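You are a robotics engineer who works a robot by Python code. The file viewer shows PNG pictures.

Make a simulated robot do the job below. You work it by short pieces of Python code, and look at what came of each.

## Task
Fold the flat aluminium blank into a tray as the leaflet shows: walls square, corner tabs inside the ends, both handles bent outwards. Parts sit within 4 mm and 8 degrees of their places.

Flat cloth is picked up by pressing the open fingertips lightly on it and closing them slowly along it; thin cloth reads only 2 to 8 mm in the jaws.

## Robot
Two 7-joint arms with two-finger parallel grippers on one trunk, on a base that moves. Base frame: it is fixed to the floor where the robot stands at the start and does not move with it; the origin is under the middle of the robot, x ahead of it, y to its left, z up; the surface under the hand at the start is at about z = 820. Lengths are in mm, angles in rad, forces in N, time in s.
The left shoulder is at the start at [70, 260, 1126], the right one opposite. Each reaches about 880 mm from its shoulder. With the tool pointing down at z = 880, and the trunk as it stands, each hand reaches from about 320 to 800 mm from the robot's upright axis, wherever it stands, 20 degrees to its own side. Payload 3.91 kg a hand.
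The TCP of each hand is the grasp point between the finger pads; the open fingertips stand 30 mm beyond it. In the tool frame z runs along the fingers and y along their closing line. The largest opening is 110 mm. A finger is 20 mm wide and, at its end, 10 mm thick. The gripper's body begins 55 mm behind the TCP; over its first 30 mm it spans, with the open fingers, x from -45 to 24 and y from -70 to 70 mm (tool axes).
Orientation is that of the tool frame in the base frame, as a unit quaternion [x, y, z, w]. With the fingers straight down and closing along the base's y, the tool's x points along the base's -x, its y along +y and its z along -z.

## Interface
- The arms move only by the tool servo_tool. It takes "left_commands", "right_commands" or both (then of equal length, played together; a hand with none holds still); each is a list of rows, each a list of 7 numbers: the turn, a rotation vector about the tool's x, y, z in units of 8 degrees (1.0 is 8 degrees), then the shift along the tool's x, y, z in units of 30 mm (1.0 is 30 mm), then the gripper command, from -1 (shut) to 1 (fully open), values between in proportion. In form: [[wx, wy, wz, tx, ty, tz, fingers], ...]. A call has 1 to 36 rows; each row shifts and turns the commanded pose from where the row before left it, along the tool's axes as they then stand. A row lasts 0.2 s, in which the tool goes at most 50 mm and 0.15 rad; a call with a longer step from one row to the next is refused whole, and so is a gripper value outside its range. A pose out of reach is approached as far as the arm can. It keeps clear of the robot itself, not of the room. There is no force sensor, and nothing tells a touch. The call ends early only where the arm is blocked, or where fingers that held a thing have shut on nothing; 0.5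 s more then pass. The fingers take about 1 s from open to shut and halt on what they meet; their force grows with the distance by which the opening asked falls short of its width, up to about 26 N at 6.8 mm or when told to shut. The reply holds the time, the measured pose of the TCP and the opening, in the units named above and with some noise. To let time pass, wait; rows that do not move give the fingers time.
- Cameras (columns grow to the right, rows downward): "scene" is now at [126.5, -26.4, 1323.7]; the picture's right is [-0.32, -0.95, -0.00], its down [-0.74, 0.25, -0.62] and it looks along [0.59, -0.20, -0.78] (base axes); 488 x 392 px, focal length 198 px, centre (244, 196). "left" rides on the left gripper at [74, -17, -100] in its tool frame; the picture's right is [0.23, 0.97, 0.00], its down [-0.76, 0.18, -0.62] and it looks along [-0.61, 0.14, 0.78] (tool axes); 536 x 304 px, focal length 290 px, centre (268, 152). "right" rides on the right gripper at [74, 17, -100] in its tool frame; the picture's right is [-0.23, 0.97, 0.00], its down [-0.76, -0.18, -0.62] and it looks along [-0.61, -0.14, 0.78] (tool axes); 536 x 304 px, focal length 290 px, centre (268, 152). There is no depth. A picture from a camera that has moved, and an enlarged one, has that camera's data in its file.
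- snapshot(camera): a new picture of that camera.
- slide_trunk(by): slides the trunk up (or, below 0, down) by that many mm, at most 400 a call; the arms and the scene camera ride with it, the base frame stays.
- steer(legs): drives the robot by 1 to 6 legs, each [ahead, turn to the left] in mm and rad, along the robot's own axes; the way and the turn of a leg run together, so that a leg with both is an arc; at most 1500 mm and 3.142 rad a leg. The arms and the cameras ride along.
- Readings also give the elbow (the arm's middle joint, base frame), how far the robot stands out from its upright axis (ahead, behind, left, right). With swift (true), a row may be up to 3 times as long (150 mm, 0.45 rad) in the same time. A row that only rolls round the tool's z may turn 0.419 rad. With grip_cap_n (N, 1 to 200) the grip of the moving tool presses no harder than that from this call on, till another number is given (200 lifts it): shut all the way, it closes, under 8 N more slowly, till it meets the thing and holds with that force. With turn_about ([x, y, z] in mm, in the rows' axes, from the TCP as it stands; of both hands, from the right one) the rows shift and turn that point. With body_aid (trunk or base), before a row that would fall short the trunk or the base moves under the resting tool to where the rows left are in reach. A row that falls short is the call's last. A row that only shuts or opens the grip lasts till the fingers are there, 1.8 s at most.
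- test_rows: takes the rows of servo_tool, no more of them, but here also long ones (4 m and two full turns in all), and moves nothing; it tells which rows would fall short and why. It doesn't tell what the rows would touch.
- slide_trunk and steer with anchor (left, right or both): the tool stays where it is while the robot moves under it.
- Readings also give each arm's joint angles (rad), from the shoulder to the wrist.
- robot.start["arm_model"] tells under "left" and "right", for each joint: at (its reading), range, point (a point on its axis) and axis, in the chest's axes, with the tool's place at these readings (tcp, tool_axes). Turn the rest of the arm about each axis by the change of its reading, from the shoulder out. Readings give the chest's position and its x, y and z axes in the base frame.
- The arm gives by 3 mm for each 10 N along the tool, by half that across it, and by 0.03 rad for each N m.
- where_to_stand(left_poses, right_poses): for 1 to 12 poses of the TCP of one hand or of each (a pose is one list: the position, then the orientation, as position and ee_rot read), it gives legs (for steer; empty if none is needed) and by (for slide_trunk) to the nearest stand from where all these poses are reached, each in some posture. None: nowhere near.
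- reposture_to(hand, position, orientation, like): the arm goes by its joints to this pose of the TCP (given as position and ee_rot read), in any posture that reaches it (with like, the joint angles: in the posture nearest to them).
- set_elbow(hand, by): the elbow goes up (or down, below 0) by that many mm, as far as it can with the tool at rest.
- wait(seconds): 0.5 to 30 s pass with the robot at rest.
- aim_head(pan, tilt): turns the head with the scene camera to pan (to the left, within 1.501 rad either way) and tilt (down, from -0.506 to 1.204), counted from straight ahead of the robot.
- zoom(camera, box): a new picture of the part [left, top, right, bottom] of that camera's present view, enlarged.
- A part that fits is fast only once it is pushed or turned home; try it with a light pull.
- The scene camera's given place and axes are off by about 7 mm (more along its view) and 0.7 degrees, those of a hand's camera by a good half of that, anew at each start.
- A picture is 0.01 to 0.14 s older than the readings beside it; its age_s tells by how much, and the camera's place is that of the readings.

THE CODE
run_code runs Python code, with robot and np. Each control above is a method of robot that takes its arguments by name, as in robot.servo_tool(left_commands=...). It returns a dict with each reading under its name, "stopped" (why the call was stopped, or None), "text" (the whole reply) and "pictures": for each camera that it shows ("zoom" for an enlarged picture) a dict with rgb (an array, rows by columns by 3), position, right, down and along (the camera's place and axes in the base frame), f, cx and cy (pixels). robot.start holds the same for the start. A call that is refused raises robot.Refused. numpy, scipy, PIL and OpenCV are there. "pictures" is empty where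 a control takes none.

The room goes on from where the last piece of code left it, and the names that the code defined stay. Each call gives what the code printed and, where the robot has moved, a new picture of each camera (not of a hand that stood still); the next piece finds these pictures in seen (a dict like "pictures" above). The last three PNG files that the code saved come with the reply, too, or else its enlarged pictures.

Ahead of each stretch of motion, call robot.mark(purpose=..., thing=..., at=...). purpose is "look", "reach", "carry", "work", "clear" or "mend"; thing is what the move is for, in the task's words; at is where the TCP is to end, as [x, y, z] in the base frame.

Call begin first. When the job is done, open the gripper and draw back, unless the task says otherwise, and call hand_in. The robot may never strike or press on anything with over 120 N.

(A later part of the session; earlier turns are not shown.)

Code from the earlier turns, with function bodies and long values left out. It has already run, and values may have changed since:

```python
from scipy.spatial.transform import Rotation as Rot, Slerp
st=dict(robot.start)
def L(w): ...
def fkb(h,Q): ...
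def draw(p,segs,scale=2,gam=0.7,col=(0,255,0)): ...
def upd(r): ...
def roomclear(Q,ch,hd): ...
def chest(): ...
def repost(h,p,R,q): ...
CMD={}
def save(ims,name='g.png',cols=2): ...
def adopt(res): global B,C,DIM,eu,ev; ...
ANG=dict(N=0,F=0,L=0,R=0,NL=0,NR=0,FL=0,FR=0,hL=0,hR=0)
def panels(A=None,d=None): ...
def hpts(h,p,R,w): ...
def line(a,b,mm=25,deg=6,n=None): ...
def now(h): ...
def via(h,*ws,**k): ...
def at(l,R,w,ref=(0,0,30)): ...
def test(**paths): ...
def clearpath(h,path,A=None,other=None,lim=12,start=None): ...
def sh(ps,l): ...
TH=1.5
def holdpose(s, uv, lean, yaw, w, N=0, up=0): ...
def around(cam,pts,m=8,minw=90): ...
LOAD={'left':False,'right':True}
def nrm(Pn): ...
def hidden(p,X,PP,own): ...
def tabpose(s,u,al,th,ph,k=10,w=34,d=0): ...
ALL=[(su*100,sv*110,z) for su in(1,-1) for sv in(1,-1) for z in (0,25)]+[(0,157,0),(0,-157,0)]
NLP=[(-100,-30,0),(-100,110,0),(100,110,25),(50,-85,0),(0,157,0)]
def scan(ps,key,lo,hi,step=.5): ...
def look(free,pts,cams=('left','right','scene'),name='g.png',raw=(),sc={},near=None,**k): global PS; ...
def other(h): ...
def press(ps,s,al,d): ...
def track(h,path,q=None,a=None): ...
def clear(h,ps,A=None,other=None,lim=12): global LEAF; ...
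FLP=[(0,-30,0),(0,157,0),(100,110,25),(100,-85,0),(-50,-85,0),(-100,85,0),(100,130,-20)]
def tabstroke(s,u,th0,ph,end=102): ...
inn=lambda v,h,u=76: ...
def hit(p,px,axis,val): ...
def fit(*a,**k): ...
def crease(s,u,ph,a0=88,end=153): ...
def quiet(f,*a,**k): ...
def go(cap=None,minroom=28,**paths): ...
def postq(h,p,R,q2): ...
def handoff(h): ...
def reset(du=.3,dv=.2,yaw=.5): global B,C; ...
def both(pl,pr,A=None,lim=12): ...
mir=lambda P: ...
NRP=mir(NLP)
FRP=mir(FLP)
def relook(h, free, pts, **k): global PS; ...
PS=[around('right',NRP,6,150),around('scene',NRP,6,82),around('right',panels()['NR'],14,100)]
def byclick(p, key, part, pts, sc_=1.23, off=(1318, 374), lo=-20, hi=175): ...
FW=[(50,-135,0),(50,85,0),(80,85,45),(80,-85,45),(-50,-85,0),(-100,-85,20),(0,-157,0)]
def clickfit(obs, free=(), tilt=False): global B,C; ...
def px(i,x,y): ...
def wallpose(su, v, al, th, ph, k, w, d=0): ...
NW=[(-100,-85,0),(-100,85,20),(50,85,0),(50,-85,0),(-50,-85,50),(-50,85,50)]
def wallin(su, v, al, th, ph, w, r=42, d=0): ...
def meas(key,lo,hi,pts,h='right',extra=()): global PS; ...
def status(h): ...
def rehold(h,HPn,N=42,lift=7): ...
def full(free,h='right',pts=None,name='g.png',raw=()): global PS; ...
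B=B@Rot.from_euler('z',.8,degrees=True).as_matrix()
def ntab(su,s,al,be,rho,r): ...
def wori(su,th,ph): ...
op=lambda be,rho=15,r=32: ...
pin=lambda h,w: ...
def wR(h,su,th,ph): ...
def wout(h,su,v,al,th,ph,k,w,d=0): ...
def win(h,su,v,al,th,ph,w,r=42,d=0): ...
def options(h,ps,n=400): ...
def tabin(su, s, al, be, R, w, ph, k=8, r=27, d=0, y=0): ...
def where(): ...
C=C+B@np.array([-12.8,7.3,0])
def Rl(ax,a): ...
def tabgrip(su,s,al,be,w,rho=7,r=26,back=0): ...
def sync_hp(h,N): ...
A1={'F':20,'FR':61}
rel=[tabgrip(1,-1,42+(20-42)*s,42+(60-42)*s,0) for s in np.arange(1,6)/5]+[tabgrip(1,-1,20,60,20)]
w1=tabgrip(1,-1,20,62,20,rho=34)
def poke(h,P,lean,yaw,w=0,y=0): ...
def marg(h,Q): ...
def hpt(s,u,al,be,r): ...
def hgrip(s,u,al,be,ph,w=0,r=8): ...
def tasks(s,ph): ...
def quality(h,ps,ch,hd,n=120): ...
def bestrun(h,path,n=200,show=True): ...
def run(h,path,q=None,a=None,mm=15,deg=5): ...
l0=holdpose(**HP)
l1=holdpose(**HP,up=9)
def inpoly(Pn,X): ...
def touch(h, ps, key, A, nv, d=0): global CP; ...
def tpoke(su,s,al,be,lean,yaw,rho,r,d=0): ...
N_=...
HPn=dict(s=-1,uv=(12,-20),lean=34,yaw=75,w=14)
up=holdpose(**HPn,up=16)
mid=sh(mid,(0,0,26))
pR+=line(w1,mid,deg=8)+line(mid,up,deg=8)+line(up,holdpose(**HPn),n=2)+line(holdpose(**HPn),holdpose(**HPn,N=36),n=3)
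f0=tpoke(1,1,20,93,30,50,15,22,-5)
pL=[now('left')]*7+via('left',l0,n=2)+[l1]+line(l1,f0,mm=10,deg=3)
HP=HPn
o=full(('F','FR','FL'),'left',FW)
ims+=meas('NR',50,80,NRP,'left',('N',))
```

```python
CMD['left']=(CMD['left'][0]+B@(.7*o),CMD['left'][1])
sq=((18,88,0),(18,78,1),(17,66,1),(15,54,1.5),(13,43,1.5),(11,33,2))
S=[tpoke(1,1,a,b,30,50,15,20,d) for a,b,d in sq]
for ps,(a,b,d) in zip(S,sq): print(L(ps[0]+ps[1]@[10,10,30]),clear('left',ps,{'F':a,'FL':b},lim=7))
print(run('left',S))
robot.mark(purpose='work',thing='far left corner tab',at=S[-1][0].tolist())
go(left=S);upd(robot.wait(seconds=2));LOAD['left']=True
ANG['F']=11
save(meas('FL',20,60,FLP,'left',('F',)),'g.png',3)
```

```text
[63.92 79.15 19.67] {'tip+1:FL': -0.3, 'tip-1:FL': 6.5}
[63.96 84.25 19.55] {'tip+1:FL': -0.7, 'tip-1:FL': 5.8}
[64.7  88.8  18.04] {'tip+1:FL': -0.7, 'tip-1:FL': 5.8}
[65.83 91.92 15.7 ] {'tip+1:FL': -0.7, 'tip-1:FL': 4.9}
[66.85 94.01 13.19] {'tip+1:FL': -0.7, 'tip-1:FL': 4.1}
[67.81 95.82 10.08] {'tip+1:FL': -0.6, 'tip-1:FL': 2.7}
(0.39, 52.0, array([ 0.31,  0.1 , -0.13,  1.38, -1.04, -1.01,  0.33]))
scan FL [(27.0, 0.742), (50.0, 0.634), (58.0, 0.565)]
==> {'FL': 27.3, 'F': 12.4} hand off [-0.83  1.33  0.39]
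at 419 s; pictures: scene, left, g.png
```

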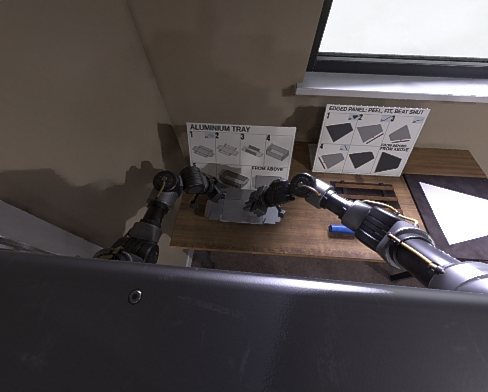

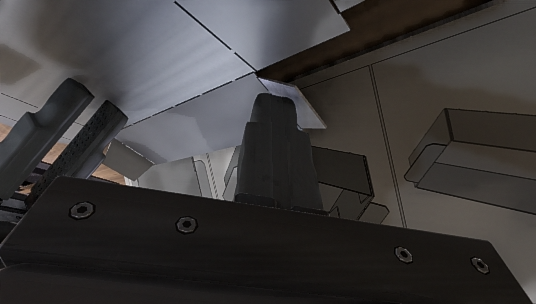

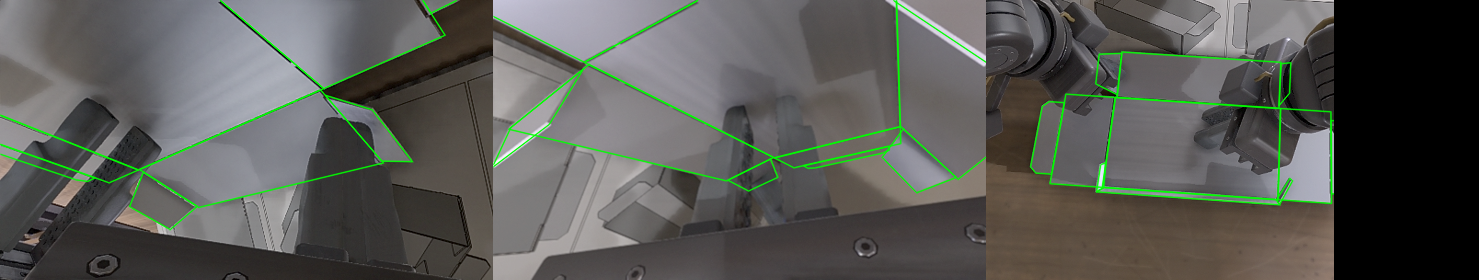

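```python
sqN=((62,93,-5),(62,86,0),(61,74,1),(60,62,1),(58,50,1),(55,40,1.5),(52,32,1.5))
for lean,yaw in ((30,40),(28,30),(33,45)):
    N_=[tpoke(-1,1,a,b,lean,yaw,16,33,d) for a,b,d in sqN];print(lean,yaw)
    for ps,(a,b,d) in zip(N_,sqN): print('  ',L(ps[0]+ps[1]@[10,10,30]),clear('left',ps,{'N':a,'NL':b},lim=7))
    q=bestrun('left',[sh(N_[0],(6,-2,20))]+N_+[sh(N_[2],(10,-5,5)),holdpose(1,(24,21),35,73,14)])
```

```text
30 40
   [-51.75  72.56  35.51] {'tip+1:NL': 4.4, 'tip-1:N': 3.1}
   [-51.08  79.57  35.87] {'tip+1:NL': -0.1, 'tip-1:N': 3.9, 'tip-1:NL': 7.0}
   [-51.78  84.24  35.81] {'tip+1:NL': -0.6, 'tip-1:N': 3.9, 'tip-1:NL': 4.7}
   [-53.21  87.99  35.32] {'tip+1:NL': -0.7, 'tip-1:N': 3.1, 'tip-1:NL': 3.2}
   [-56.11  91.63  34.16] {'tip+1:NL': -0.7, 'tip-1:N': 1.4, 'tip-1:NL': 1.5}
   [-60.3   94.75  32.13] {'tip+1:N': 6.0, 'tip+1:NL': -0.7, 'tip-1:N': -0.7, 'tip-1:NL': -0.5}
   [-63.61  96.23  30.3 ] {'tip+1:N': 6.1, 'tip+1:NL': -0.7, 'tip-1:N': -0.7, 'tip-1:NL': -0.4}
margin 0.15 room 78.0 from [-0.02 -0.25  0.2   1.91 -1.26 -1.39  0.34] to [ 0.32 -0.04  0.01  1.25 -1.23 -1.   -0.04]
28 30
   [-51.74  73.46  35.54] {'tip+1:NL': 4.7, 'tip-1:N': 5.7}
   [-51.17  80.45  35.85] {'tip+1:NL': 0.0, 'tip-1:N': 6.3}
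   [-52.02  85.02  35.71] {'tip+1:NL': -0.7, 'tip-1:N': 6.2, 'tip-1:NL': 6.0}
   [-53.55  88.62  35.15] {'tip+1:NL': -0.7, 'tip-1:N': 5.2, 'tip-1:NL': 4.6}
   [-56.48  92.08  33.95] {'tip+1:NL': -0.7, 'tip-1:N': 3.4, 'tip-1:NL': 2.9}
   [-60.64  95.04  31.92] {'tip+1:N': 6.2, 'tip+1:NL': -0.7, 'tip-1:N': 0.9, 'tip-1:NL': 0.9}
   [-63.91  96.41  30.1 ] {'tip+1:N': 5.8, 'tip+1:NL': -0.7, 'tip-1:N': -0.7, 'tip-1:NL': -0.3}
margin 0.17 room 53.0 from [-0.08 -0.07 -0.17  1.96 -0.55 -1.41  0.2 ] to [ 0.3  -0.17  0.23  1.25 -1.23 -1.16 -0.24]
33 45
   [-51.76  71.92  35.48] {'tip+1:NL': 4.1, 'tip-1:N': 2.0}
   [-51.02  78.91  35.88] {'tip+1:NL': -0.5, 'tip-1:N': 2.8, 'tip-1:NL': 6.2}
   [-51.6   83.59  35.89] {'tip+1:NL': -0.5, 'tip-1:N': 3.0, 'tip-1:NL': 3.9}
   [-52.92  87.42  35.46] {'tip+1:NL': -0.6, 'tip-1:N': 2.4, 'tip-1:NL': 2.4}
   [-55.76  91.17  34.35] {'tip+1:N': 6.9, 'tip+1:NL': -0.7, 'tip-1:N': 0.8, 'tip-1:NL': 0.8}
   [-59.92  94.4   32.37] {'tip+1:N': 6.1, 'tip+1:NL': -0.7, 'tip-1:N': -0.7, 'tip-1:NL': -0.7}
   [-62.46  95.35  31.17] {'tip+1:N': 6.3, 'tip+1:NL': -0.6, 'tip-1:N': -0.7, 'tip-1:NL': -0.7}
margin 0.03 room 68.0 from [ 0.01 -0.14  0.15  1.89 -1.44 -1.26  0.54] to [ 0.32 -0.03 -0.02  1.25 -1.23 -0.98 -0.02]
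at 419 s; pictures: none, as the robot has not moved
```

```python
upd(robot.wait(seconds=1.5))
N_=[tpoke(-1,1,a,b,30,35,16,33,d) for a,b,d in sqN]
r1=[tpoke(1,1,a,b,30,50,16,20,0) for a,b in ((13,42),(15,54),(16,66))]
top=sh(r1[-1],(-8,-4,36))
pL=r1+line(r1[-1],top,n=2)
robot.mark(purpose='reach',thing='near left corner tab',at=N_[0][0].tolist())
go(left=pL);LOAD['left']=False
ANG['F']=16
save(meas('FL',45,80,FLP,'left',('F',)),'g.png',3)
def jpath(h,q1,w,A=None):
    ch,hd=chest();Rz=Rot.from_euler('z',hd).as_matrix();q0=np.array(st[h+'_joint angles']);Q=q0+np.linspace(0,1,11)[:,None]*(q1-q0);pp,RR,Ps,As=fkb(h,Q)
    P=[(Rz@p+ch,Rz@R,w) for p,R in zip(pp,RR)];print(np.array([L(p+30*R[:,2]) for p,R,w in P]).round().T);print('room',roomclear(Q,ch,hd).round() if h=='left' else '',clearpath(h,P,A,other(h)))
hovN=sh(N_[0],(10,0,22));qN=postq('left',*hovN[:2],-.17);print(st['left_joint angles'],qN);jpath('left',qN,0)
print(run('left',N_+[sh(N_[2],(10,-5,5)),holdpose(1,(24,21),35,73,14)],qN,hovN))
```

```text
scan FL [(52.0, 0.542), (63.0, 0.451), (66.0, 0.399)]
==> {'FL': 51.4, 'F': 12.7} hand off [-0.83  1.4  -1.13]
[0.325, 0.049, -0.051, 1.524, -1.346, -1.126, 0.59] [-0.06 -0.17  0.03  1.94 -0.93 -1.38  0.27]
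[[ 52.  45.  37.  29.  21.  12.   3.  -7. -18. -29. -40.]
 [ 72.  67.  62.  59.  56.  54.  54.  54.  55.  57.  60.]
 [ 59.  58.  58.  57.  58.  58.  58.  59.  60.  61.  63.]]
room [ 68.  65.  63.  63.  65.  68.  73.  80.  88.  97. 107.] {}
(0.23, 60.0, array([ 0.32, -0.05,  0.02,  1.25, -1.23, -1.01, -0.05]))
at 422 s; pictures: scene, left, g.png
```

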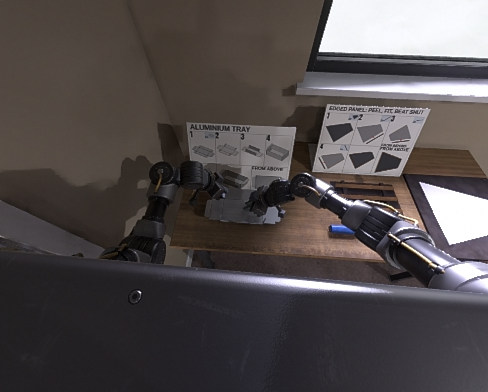

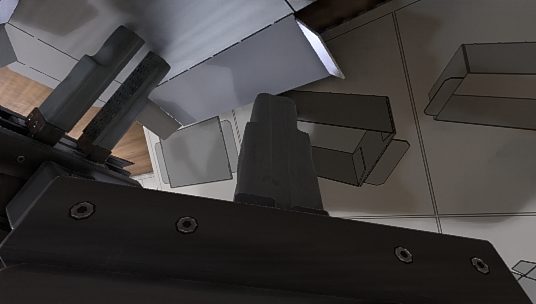

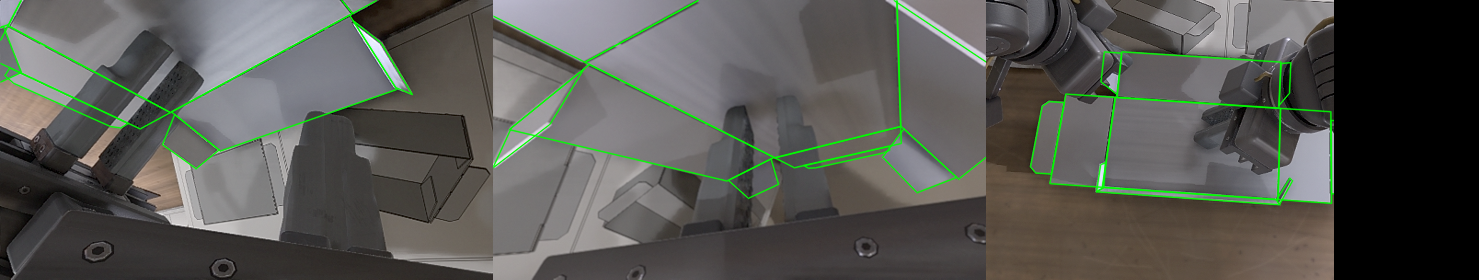

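```python
repost('left',*hovN[:2],qN)
o=full(('N','NL','F','FL'),'left',NW,raw=('left',));print(where(),{k:round(v,1) for k,v in ANG.items()},st['left_joint angles'])
```

```text
fit n=223 rms 0.64 shift [-0.08 -0.02  0.03  0.    0.01 -0.03] {'N': '61.9+-0.3', 'NL': '92.7+-0.6', 'F': '12.5+-0.5', 'FL': '53.8+-1.7'}
   left 109 [ 0.21 -1.09  0.58  0.07  0.13 -0.01]
   right 53 [-0.42  0.14  0.09 -0.01 -0.16 -0.05]
   scene 61 [-0.01  0.04 -0.06 -0.05 -0.02 -0.02]
   from start [-8.83 -0.29 -0.27] -0.4
left true tip - commanded [[ 0.57  0.84 -0.29]]
(array([-8.8, -0.3, -0.3]), -0.4) {'N': 61.9, 'F': 12.5, 'L': 0, 'R': 0, 'NL': 92.7, 'NR': 63.5, 'FL': 53.8, 'FR': 69.9, 'hL': 0, 'hR': 0} [-0.073, -0.169, 0.026, 1.946, -0.894, -1.375, 0.239]
at 424 s; pictures: scene, left, g.png
```

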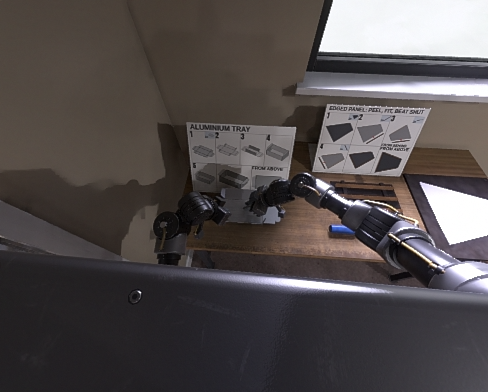

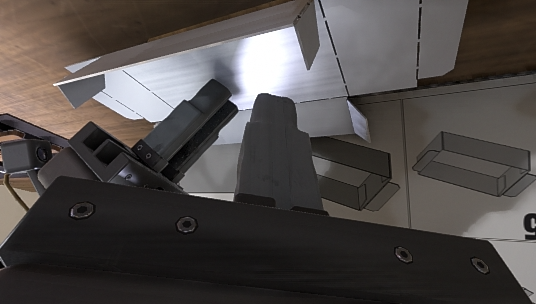

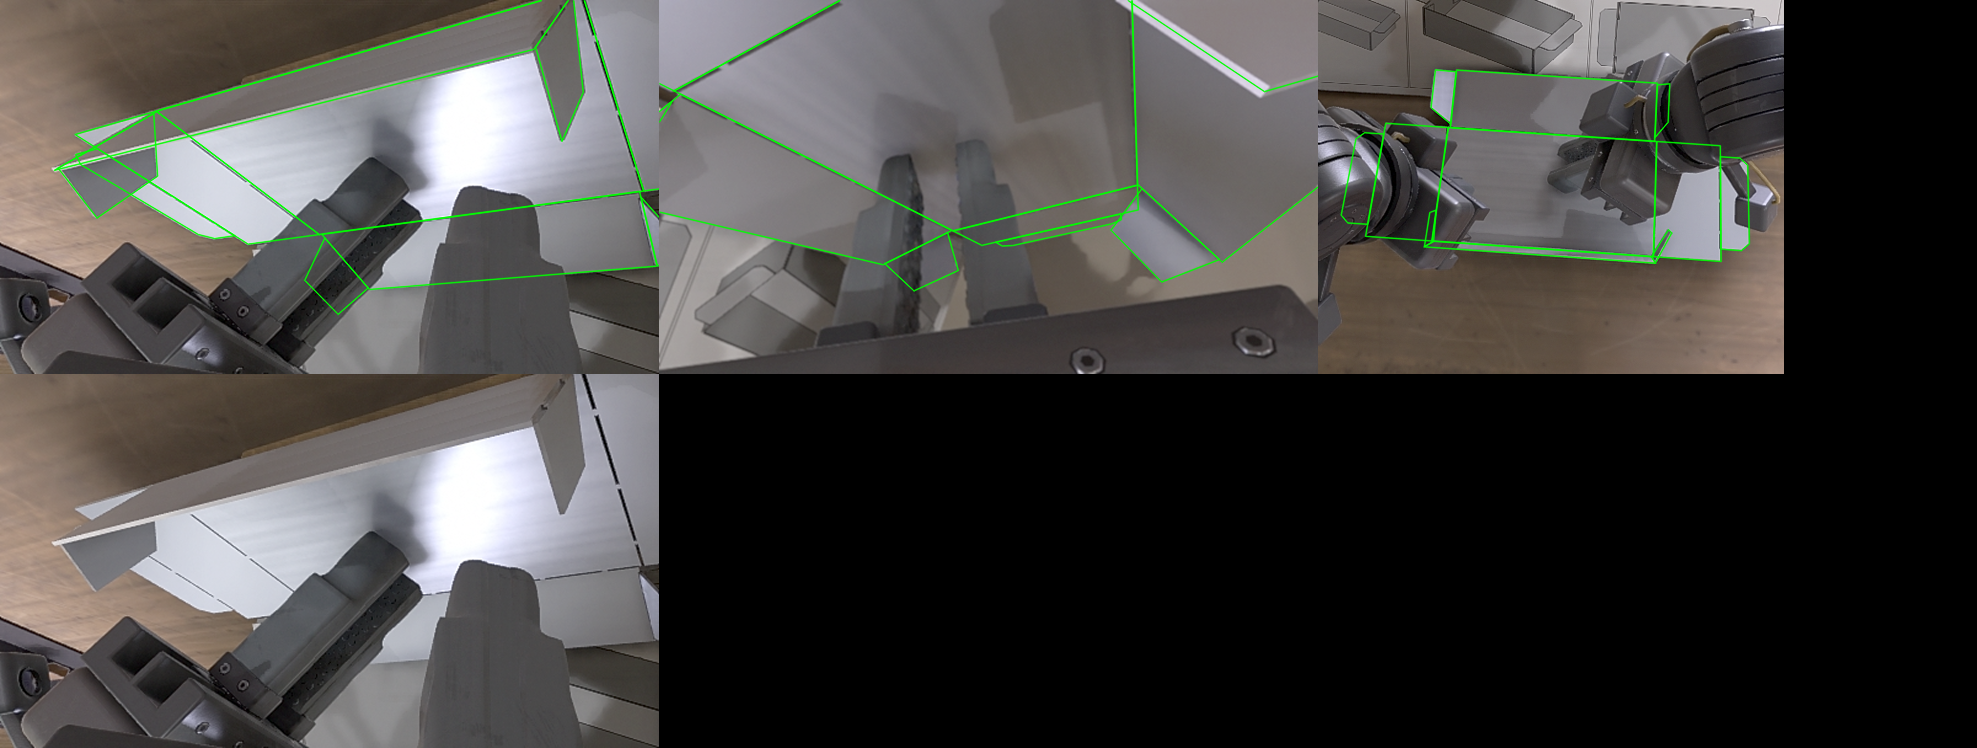

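```python
CMD['left']=(CMD['left'][0]+B@(.6*o),CMD['left'][1])
N_=[tpoke(-1,1,a,b,30,35,16,33,d) for a,b,d in sqN]
pL=via('left',N_[0],n=2)+N_[1:];print(run('left',pL))
robot.mark(purpose='work',thing='near left corner tab',at=pL[-1][0].tolist())
go(left=pL);upd(robot.wait(seconds=1));LOAD['left']=True
ANG['N']=52;ANG['NL']=32
ims=meas('N',35,65,NW,'left');ims+=meas('NL',15,60,NLP,'left',('N',));save(ims,'g.png',3)
```

```text
(0.3, 66.0, array([-0.14, -0.07,  0.  ,  1.94, -0.87, -1.27,  0.27]))
scan N [(48.0, 0.926), (41.0, 0.421), (60.0, 0.235)]
==> {'N': 48.0} hand off [-0.85  0.16 -0.2 ]
scan NL [(38.0, 0.732), (57.0, 0.291), (59.0, 0.279)]
==> {'NL': 37.5, 'N': 47.9} hand off [-0.76  0.82 -0.25]
at 427 s; pictures: scene, left, g.png
```

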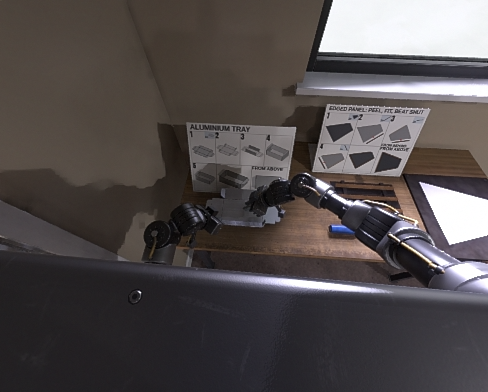

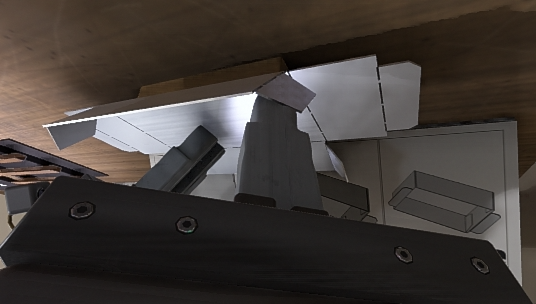

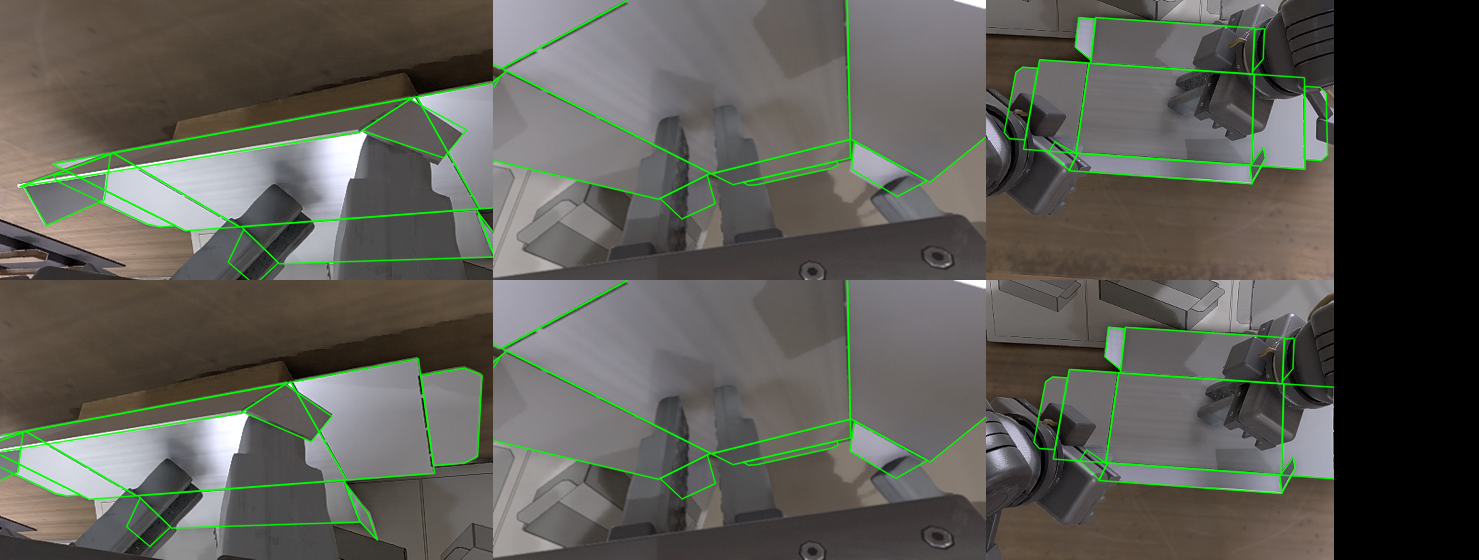

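```python
pL=[tpoke(-1,1,a,b,30,35,rho,31,d) for a,b,rho,d in ((45,30,17,1),(41,24,17.5,1),(37,20,18,1))];print(run('left',pL),[L(ps[0]+ps[1]@[10,10,30]) for ps in [now('left')]+pL])
go(left=pL);upd(robot.wait(seconds=2))
ims=meas('N',20,55,NW,'left');ims=meas('NL',5,50,NLP,'left',('N',));save(ims,'g.png',3)
```

```text
(0.36, 68.0, array([-0.15, -0.02, -0.04,  1.94, -0.82, -1.23,  0.28])) [array([-63.85,  96.45,  30.09]), array([-65.84,  97.32,  27.06]), array([-68.54,  98.51,  24.97]), array([-70.49,  99.22,  23.36])]
scan N [(35.0, 0.778), (33.0, 0.714), (50.0, 0.233)]
==> {'N': 34.8} hand off [-0.22  0.03 -0.25]
scan NL [(24.0, 0.529), (21.0, 0.396), (27.0, 0.391)]
==> {'NL': 24.2, 'N': 34.5} hand off [-1.2   0.97  0.36]
at 430 s; pictures: scene, left, g.png
```

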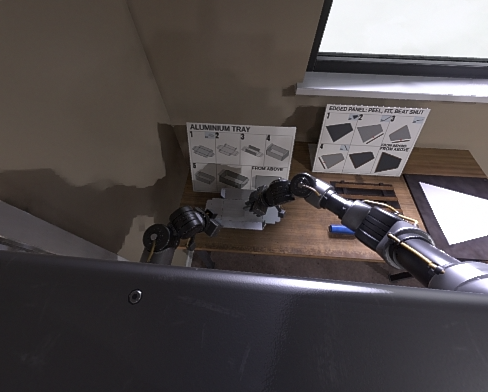

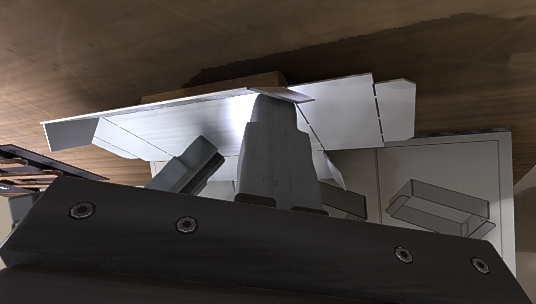

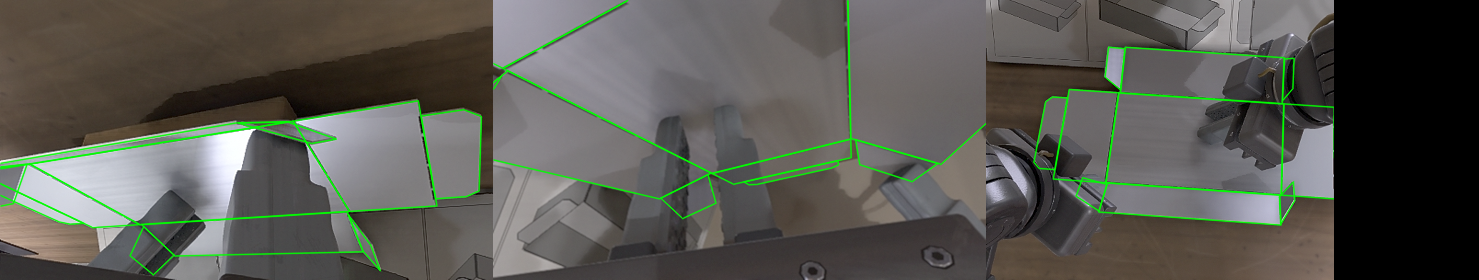

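```python
upd(robot.wait(seconds=1))
r1=[tpoke(-1,1,a,b,30,35,17,32,0) for a,b in ((42,34),(47,46),(52,58))]
top=sh(r1[-1],(22,-14,18))
pL=r1+line(r1[-1],top,n=2);print(run('left',pL))
robot.mark(purpose='reach',thing='base of the blank (hold it down)',at=holdpose(1,(24,21),35,73,14)[0].tolist())
go(left=pL);LOAD['left']=False
ims=meas('N',30,65,NW,'left');ims=meas('NL',30,75,NLP,'left',('N',));ims+=meas('NR',45,80,NRP,'left',('N',));ims+=meas('FL',35,80,FLP,'left',('F',));save(ims,'g.png',3)
```

```text
(0.27, 71.0, array([-0.04, -0.13,  0.01,  1.91, -0.92, -1.35,  0.3 ]))
scan N [(49.0, 0.792), (47.0, 0.74)]
==> {'N': 48.7} hand off [-0.73 -0.09 -1.95]
scan NL [(50.0, 0.718)]
==> {'NL': 49.6, 'N': 48.3} hand off [-1.7   0.63 -1.05]
scan NR [(67.0, 0.691), (62.0, 0.668), (75.0, 0.387)]
==> {'NR': 61.6, 'N': 48.6} hand off [-1.03  0.35 -1.5 ]
scan FL [(51.0, 0.904), (74.0, 0.428)]
==> {'FL': 52.0, 'F': 12.5} hand off [-1.53  0.73 -1.05]
at 432 s; pictures: scene, left, g.png
```

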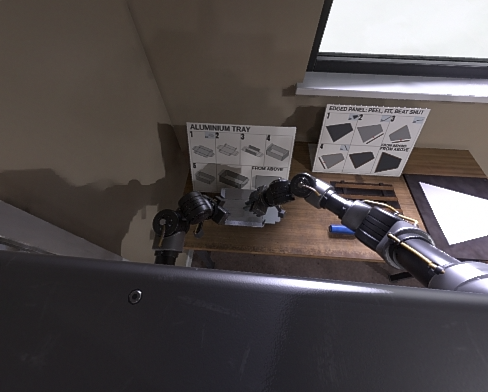

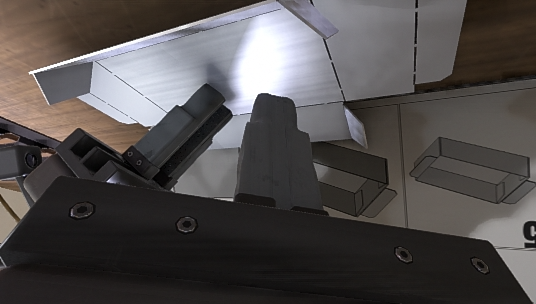

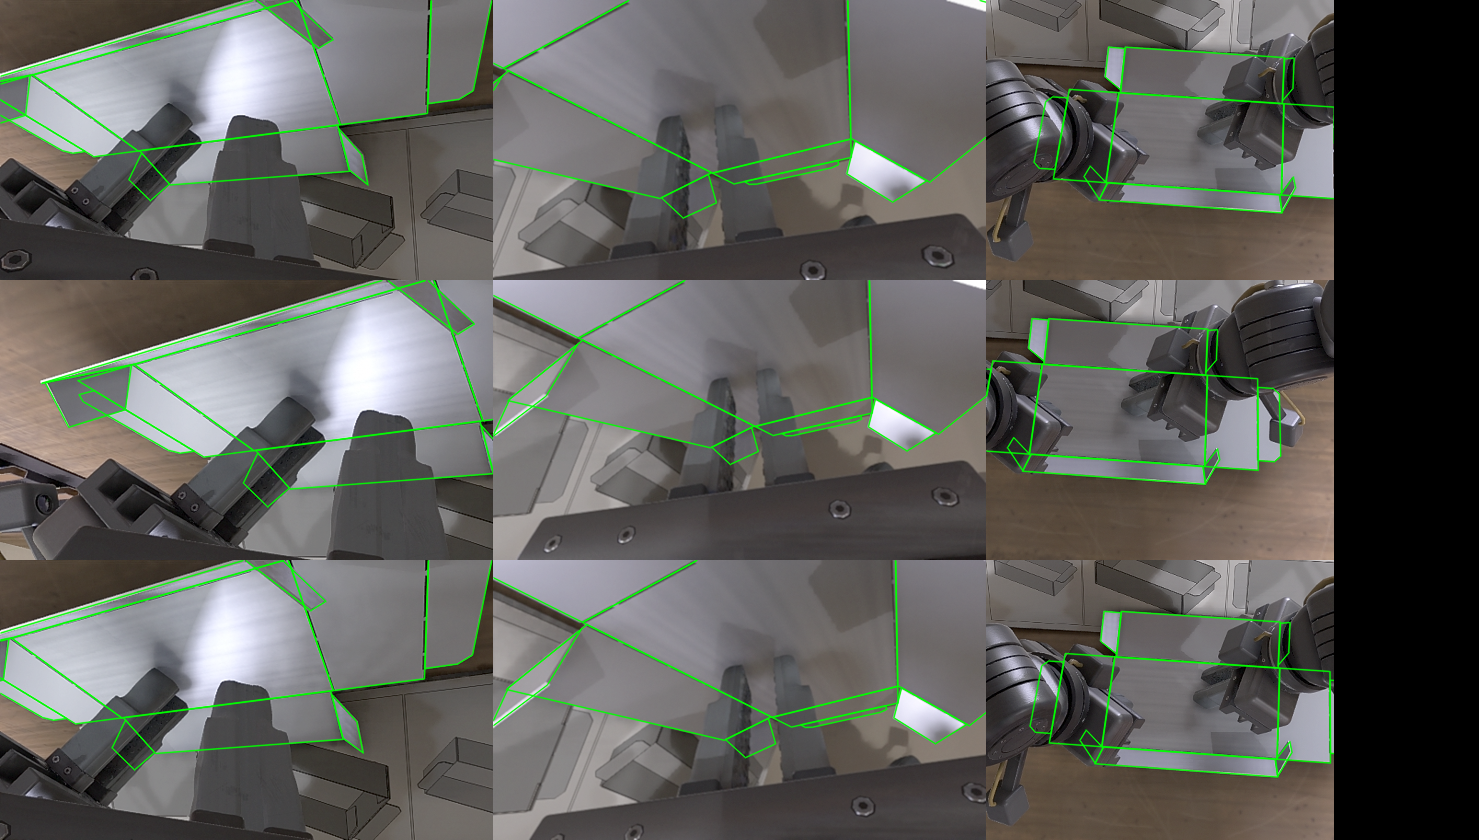

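```python
VN=-38;HPn=dict(s=1,uv=(26,21),lean=35,yaw=73,w=14)
r0=holdpose(**HP);s0=wout('right',-1,VN,48.5,15,26,7,24,d=-4);sa=sh(s0,(-2,0,16))
ra=sh(line(r0,sa,n=3)[0],(4,-6,22))
pR=via('right',r0,n=2)+[sh(r0,(0,-2,10))]+line(sh(r0,(0,-2,10)),ra,mm=20)+line(ra,sa,mm=20)+line(sa,s0,n=2)
up=holdpose(**HPn,up=10)
pL=[now('left')]*3+via('left',up,mm=14,deg=5)+line(up,holdpose(**HPn),n=2)+line(holdpose(**HPn),holdpose(**HPn,N=48),n=3)
print(len(pR),len(pL),both(pL,pR,lim=9));print(run('left',pL));test(left=pL,right=pR)
```

```text
11 16 {'r tip+1:base': -0.6, 'r tip-1:base': -0.6, 'r tip+1:N': 1.0, 'l tip+1:base': -0.7, 'l tip+1:F': 1.1, 'l tip-1:base': -0.7}
(0.17, 93.0, array([ 0.31, -0.09,  0.09,  1.2 , -1.15, -1.05, -0.2 ]))
16 rows: every row is in reach
at 432 s; pictures: scene
```

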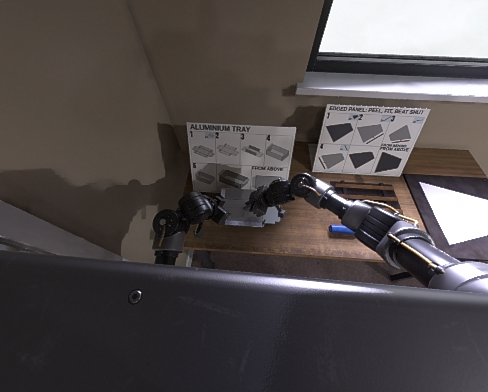

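```python
def back(ps,d): return (ps[0]-d*ps[1][:,2],ps[1],ps[2])
s0=wout('right',-1,VN,48.5,15,26,7,24,d=-5);sa=back(s0,20)
pR=via('right',r0,n=2)+[sh(r0,(0,-2,10))]+line(sh(r0,(0,-2,10)),ra,mm=20)+line(ra,sa,mm=20)+line(sa,s0,n=3)
print(both(pL,pR,lim=9))
robot.mark(purpose='reach',thing='near long wall (left hand holds the base)',at=s0[0].tolist())
go(left=pL,right=pR);HP=HPn;LOAD.update(left=True,right=False)
o=full(('N','NR','NL'),'right',NW);print(where(),{k:round(v,1) for k,v in ANG.items()},st['left_joint angles'])
```

```text
{'r tip+1:base': -0.6, 'r tip-1:base': -0.6, 'r tip+1:N': -0.6, 'l tip+1:base': -0.7, 'l tip+1:F': 1.1, 'l tip-1:base': -0.7}
fit n=129 rms 0.75 shift [-8.57 -0.84  0.02 -0.01  0.01 -4.52] {'N': '66.1+-0.5', 'NR': '63.9+-6.1', 'NL': '36.0+-1.8'}
   left 57 [-0.48 -0.37 -0.87  0.05  0.03  0.08]
   right 25 [-1.41  0.05  0.49 -0.06 -0.18  0.05]
   scene 47 [ 0.08  0.08  0.03 -0.12  0.12 -0.12]
   from start [-19.96 -11.07  -0.28] -2.34
right true tip - commanded [[ 0.72  0.46 -3.28]]
(array([-20. , -11.1,  -0.3]), -2.3) {'N': 66.1, 'F': 12.5, 'L': 0, 'R': 0, 'NL': 36.0, 'NR': 63.9, 'FL': 52.0, 'FR': 69.9, 'hL': 0, 'hR': 0} [0.316, -0.047, 0.019, 1.243, -1.213, -1.0, -0.066]
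at 436 s; pictures: scene, right, left, g.png
```

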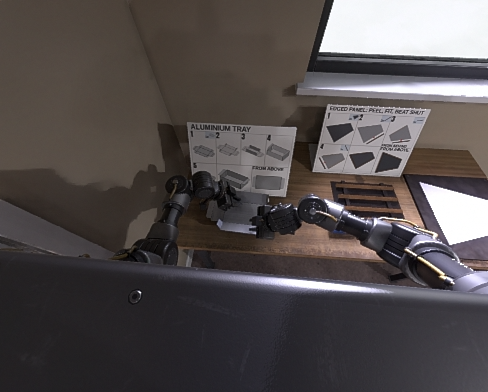

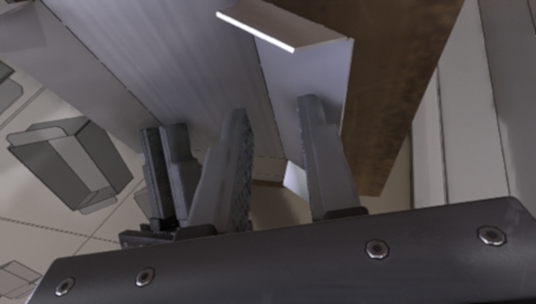

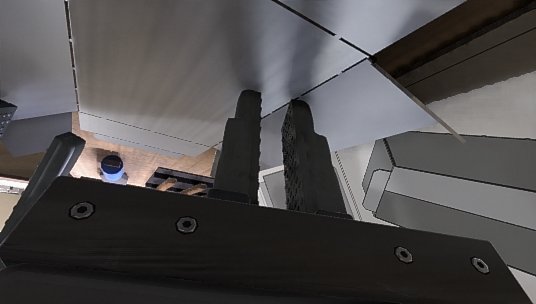

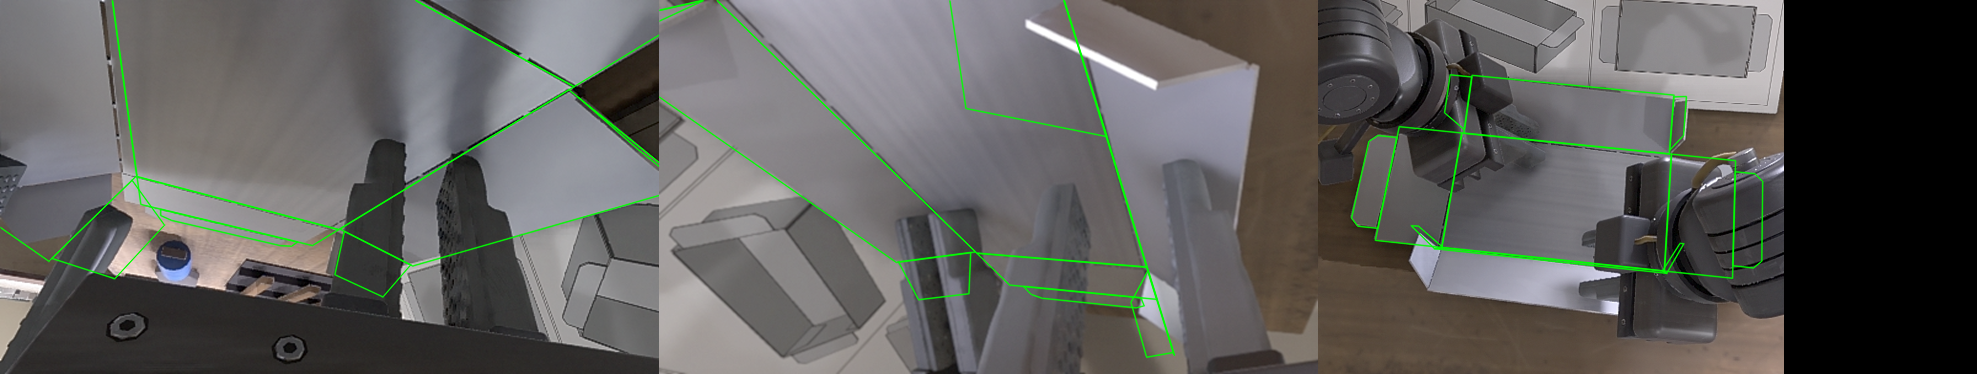

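```python
ANG.update(N=30,NL=50,NR=62);LOAD['right']=True
PS=[around(c_,NW if c_!='scene' else ALL,25,150) for c_ in ('left','right','scene')]
ANG['N']=scan(PS,'N',15,50,1)
o=full(('N',),'right',ALL);o=full(('N','NR','NL'),'right',ALL);print(where(),{k:round(v,1) for k,v in ANG.items()})
```

```text
scan N [(25.0, 0.669), (27.0, 0.659), (29.0, 0.632)]
fit n=238 rms 0.52 shift [ 0.11  0.15 -0.01 -0.01  0.01 -0.03] {'N': '29.0+-0.4'}
   left 110 [ 0.79 -0.78  0.09  0.03  0.15 -0.06]
   right 50 [-0.11  0.51 -0.76 -0.11 -0.16 -0.08]
   scene 78 [-0.01  0.03 -0.05 -0.04 -0.01  0.06]
   from start [-21.54  -8.71  -0.31] -3.72
right true tip - commanded [[-0.88 -0.2  -2.48]]
fit n=234 rms 0.56 shift [ 0.2   0.24 -0.04  0.01  0.    0.01] {'N': '29.1+-0.4', 'NR': '66.3+-0.8', 'NL': '50.7+-1.1'}
   left 110 [ 0.35 -0.68  0.87  0.02  0.19 -0.05]
   right 46 [-0.12  1.74  0.26  0.11 -0.19 -0.01]
   scene 78 [ 0.05  0.04 -0.07 -0.04  0.04 -0.02]
   from start [-21.52  -9.58  -0.34] -3.66
right true tip - commanded [[-0.67  0.91 -2.22]]
(array([-21.5,  -9.6,  -0.3]), -3.7) {'N': 29.1, 'F': 12.5, 'L': 0, 'R': 0, 'NL': 50.7, 'NR': 66.3, 'FL': 52.0, 'FR': 69.9, 'hL': 0, 'hR': 0}
at 436 s; pictures: g.png
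```

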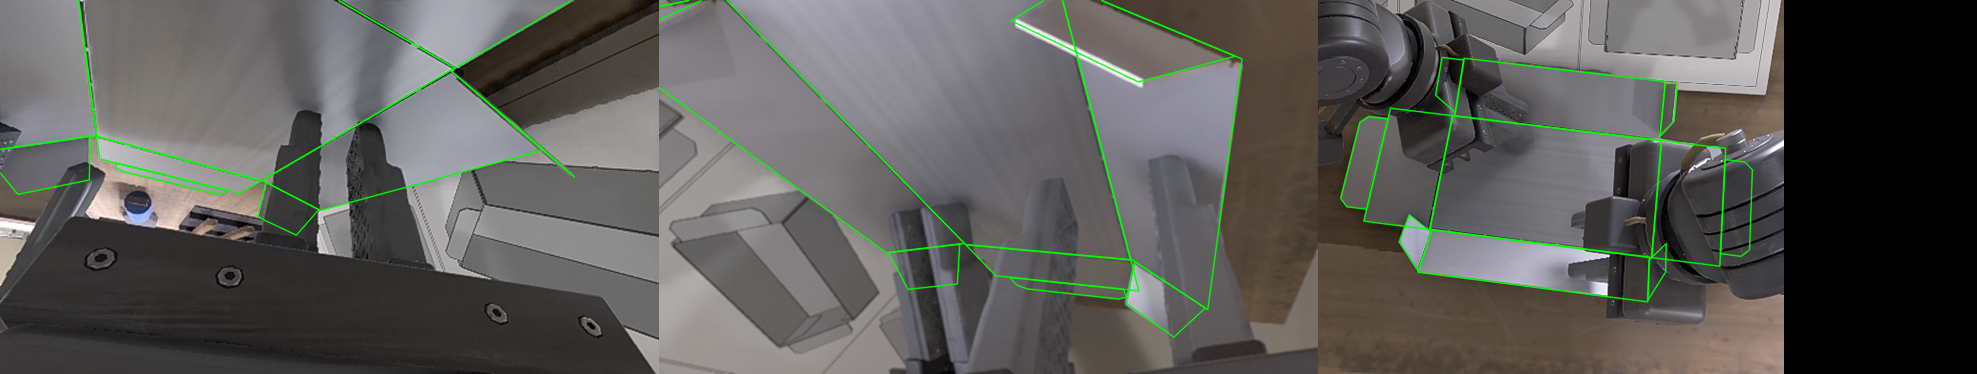

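```python
def safe(h,path,A=None,need=2,allow=(),start=None,hands=25):
    c_=clearpath(h,path,A,other(h),lim=10,start=start);print(h,c_)
    bad={k:v for k,v in c_.items() if v<(hands if k.endswith('other') else need) and not any(a in k for a in allow)}
    if bad: raise RuntimeError('not moved, too close: %s'%bad)
sync_hp('left',48);LOAD['right']=False
a1=sh(now('right'),(2,-2,14));a2=sh(now('right'),(-6,0,30))
print(L(a2[0]+a2[1]@[9.5,12,30]))
safe('right',[a2],{'N':46},start=a1,need=0)
robot.mark(purpose='mend',thing='near long wall',at=a2[0].tolist())
go(right=via('right',a1,a2,mm=9))
ims=meas('N',30,55,NW,'right');o=full(('N','NR','NL'),'right',NW);print(where(),{k:round(v,1) for k,v in ANG.items()})
```

```text
holder at [36.5 32.4]
[-75.21 -41.14  51.8 ]
right {'tip+1:N': 5.0}
scan N [(47.0, 0.986)]
==> {'N': 47.4} hand off [-0.45 -0.31 -2.54]
fit n=205 rms 0.52 shift [-0.01  0.07  0.02 -0.    0.01  0.  ] {'N': '47.7+-0.4', 'NR': '60.1+-3.4', 'NL': '50.8+-1.0'}
   left 88 [ 0.52 -1.16 -0.29 -0.07 -0.01  0.02]
   right 43 [-0.62  0.2  -0.62 -0.05 -0.08 -0.07]
   scene 74 [ 0.01  0.05 -0.03 -0.08 -0.05  0.02]
   from start [-22.25  -8.47  -0.28] -3.76
right true tip - commanded [[-1.12  0.27 -2.41]]
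(array([-22.2,  -8.5,  -0.3]), -3.8) {'N': 47.7, 'F': 12.5, 'L': 0, 'R': 0, 'NL': 50.8, 'NR': 60.1, 'FL': 52.0, 'FR': 69.9, 'hL': 0, 'hR': 0}
at 438 s; pictures: scene, right, g.png
```

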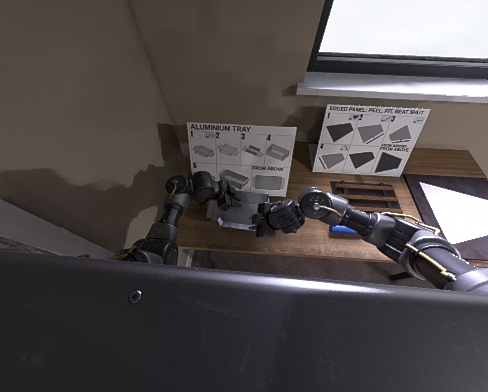

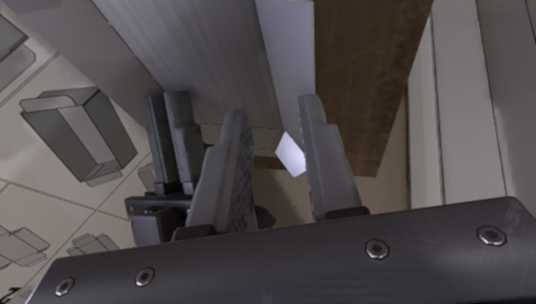

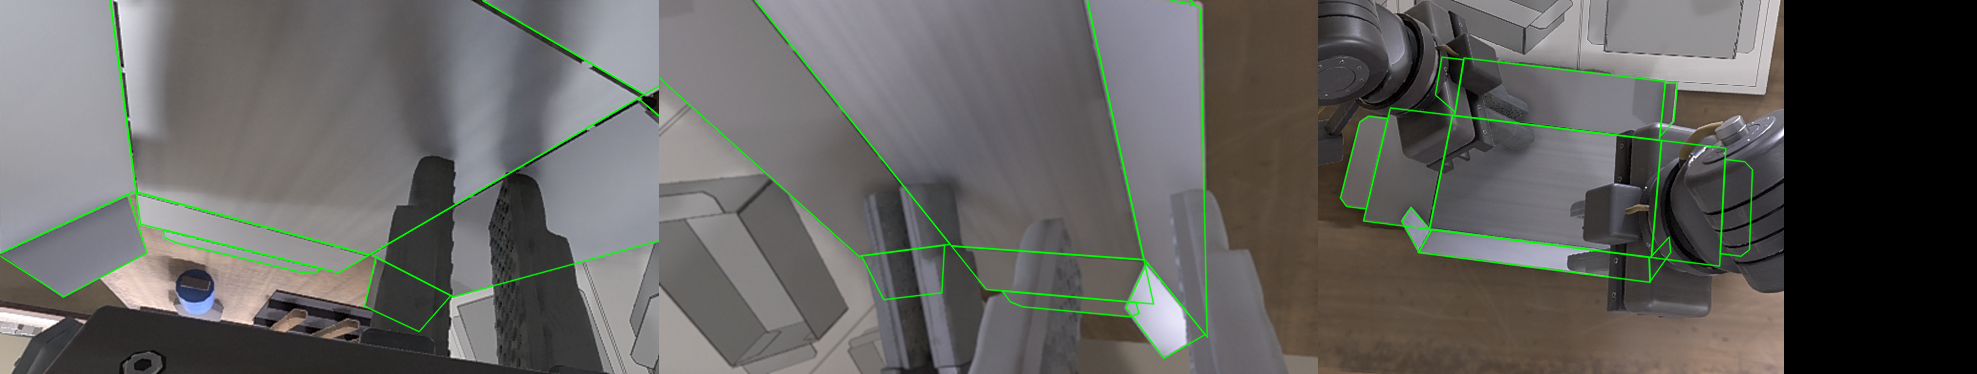

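```python
CMD['right']=(CMD['right'][0]+B@(.7*o),CMD['right'][1])
def wgrip(h,su,v,al,ph,w,r=38):
    a=np.radians(al);return at((su*(DIM[0]+r*np.cos(a)),v,-TH/2+r*np.sin(a)),wR(h,su,90-al,ph),w)
s0=wout('right',-1,VN,47.6,15,26,8,24,d=-5);sa=back(s0,24)
pR=via('right',sa,mm=12)+line(sa,s0,n=3);safe('right',pR)
pR+=[wout('right',-1,VN,a,15,26,k,w,d) for a,k,w,d in ((51,8,24,0),(58,9,21,.5),(66,10,17,1),(73,11.5,13,1))]
robot.mark(purpose='mend',thing='near long wall',at=pR[-1][0].tolist())
go(right=pR)
ims=meas('N',60,85,NW,'right');o=full(('N',),'right',NW);print(where(),{k:round(v,1) for k,v in ANG.items()})
```

```text
right {'tip+1:N': 4.4, 'tip-1:N': 9.1}
scan N [(74.0, 0.755), (68.0, 0.412)]
==> {'N': 73.9} hand off [0.2  0.15 0.17]
fit n=172 rms 0.64 shift [ 0.09  0.17 -0.04 -0.    0.02  0.01] {'N': '73.9+-0.4'}
   left 76 [ 0.41  0.6  -0.13 -0.17 -0.03  0.01]
   right 31 [-0.    0.27 -0.26 -0.17 -0.04 -0.08]
   scene 65 [ 0.    0.03 -0.02 -0.06 -0.03  0.01]
   from start [-21.62  -9.1   -0.34] -3.71
right true tip - commanded [[ 0.9  -0.4   0.14]]
(array([-21.6,  -9.1,  -0.3]), -3.7) {'N': 73.9, 'F': 12.5, 'L': 0, 'R': 0, 'NL': 50.8, 'NR': 60.1, 'FL': 52.0, 'FR': 69.9, 'hL': 0, 'hR': 0}
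at 440 s; pictures: scene, right, g.png
```

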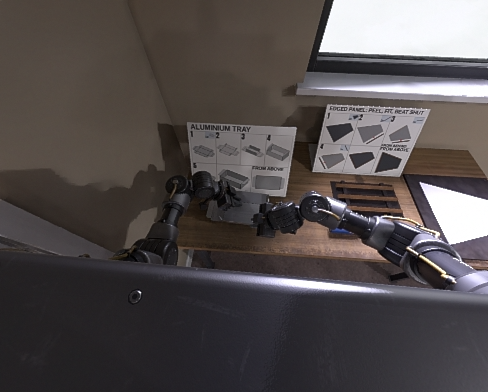

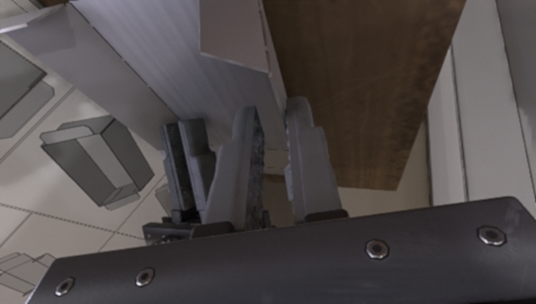

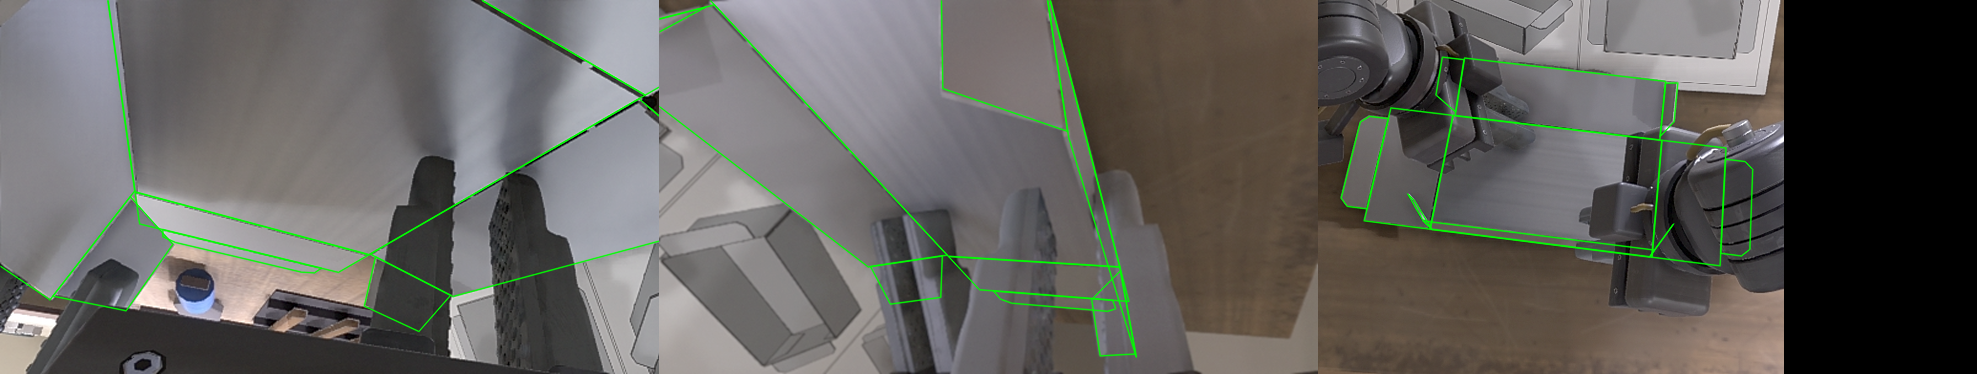

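```python
def shiftblank(h,gp,du,dv,yaw,HPn,N,n=5):
    # h grips the blank at gp(); the other hand lifts off, and presses again at HPn
    global HP
    o_='left' if h=='right' else 'right';g2=gp();hup=holdpose(**HP,up=4);pH=via(o_,holdpose(**HP),n=2)+[hup];C0=C.copy()
    reset(du,dv,yaw);HP=HPn;g3=gp();e=(C-C0)@B;e[2]=0;e=e/np.linalg.norm(e)*1.3
    pG=[g2]*3+line(g2,sh(g3,e),n=n)+[g3]
    pH=pH+line(hup,holdpose(**HP,up=4),n=n+1)+[holdpose(**HP)]+line(holdpose(**HP),holdpose(**HP,N=N),n=3)
    return {h:pG,o_:pH}
gp=lambda:wgrip('right',-1,VN,75,26,0,37)
go(right=[gp(),gp(),gp()]);print(st['right_gripper_width'])
sync_hp('left',48)
P=shiftblank('right',gp,-8,0,0,dict(s=1,uv=(26,21),lean=35,yaw=73,w=14),50)
robot.mark(purpose='mend',thing='blank: back in place on its block',at=P['right'][-1][0].tolist())
go(**P)
o=full(('N',),'right',NW);print(where(),{k:round(v,1) for k,v in ANG.items()},st['left_joint angles'])
```

```text
0.3
holder at [36.6 32. ]
fit n=158 rms 0.65 shift [ 0.47  0.35 -0.01 -0.01  0.    0.1 ] {'N': '74.0+-0.4'}
   left 65 [-0.03 -0.55 -0.58 -0.06  0.13  0.01]
   right 30 [-0.55 -0.37 -0.07 -0.07 -0.13  0.04]
   scene 63 [ 0.03 -0.03 -0.09 -0.    0.05  0.05]
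   from start [-4.28 -2.19 -0.31] -0.17
right true tip - commanded [[ 2.71 -1.82  0.49]]
(array([-4.3, -2.2, -0.3]), -0.2) {'N': 74.0, 'F': 12.5, 'L': 0, 'R': 0, 'NL': 50.8, 'NR': 60.1, 'FL': 52.0, 'FR': 69.9, 'hL': 0, 'hR': 0} [0.316, -0.042, 0.012, 1.239, -1.201, -0.99, -0.065]
at 444 s; pictures: scene, right, g.png
```

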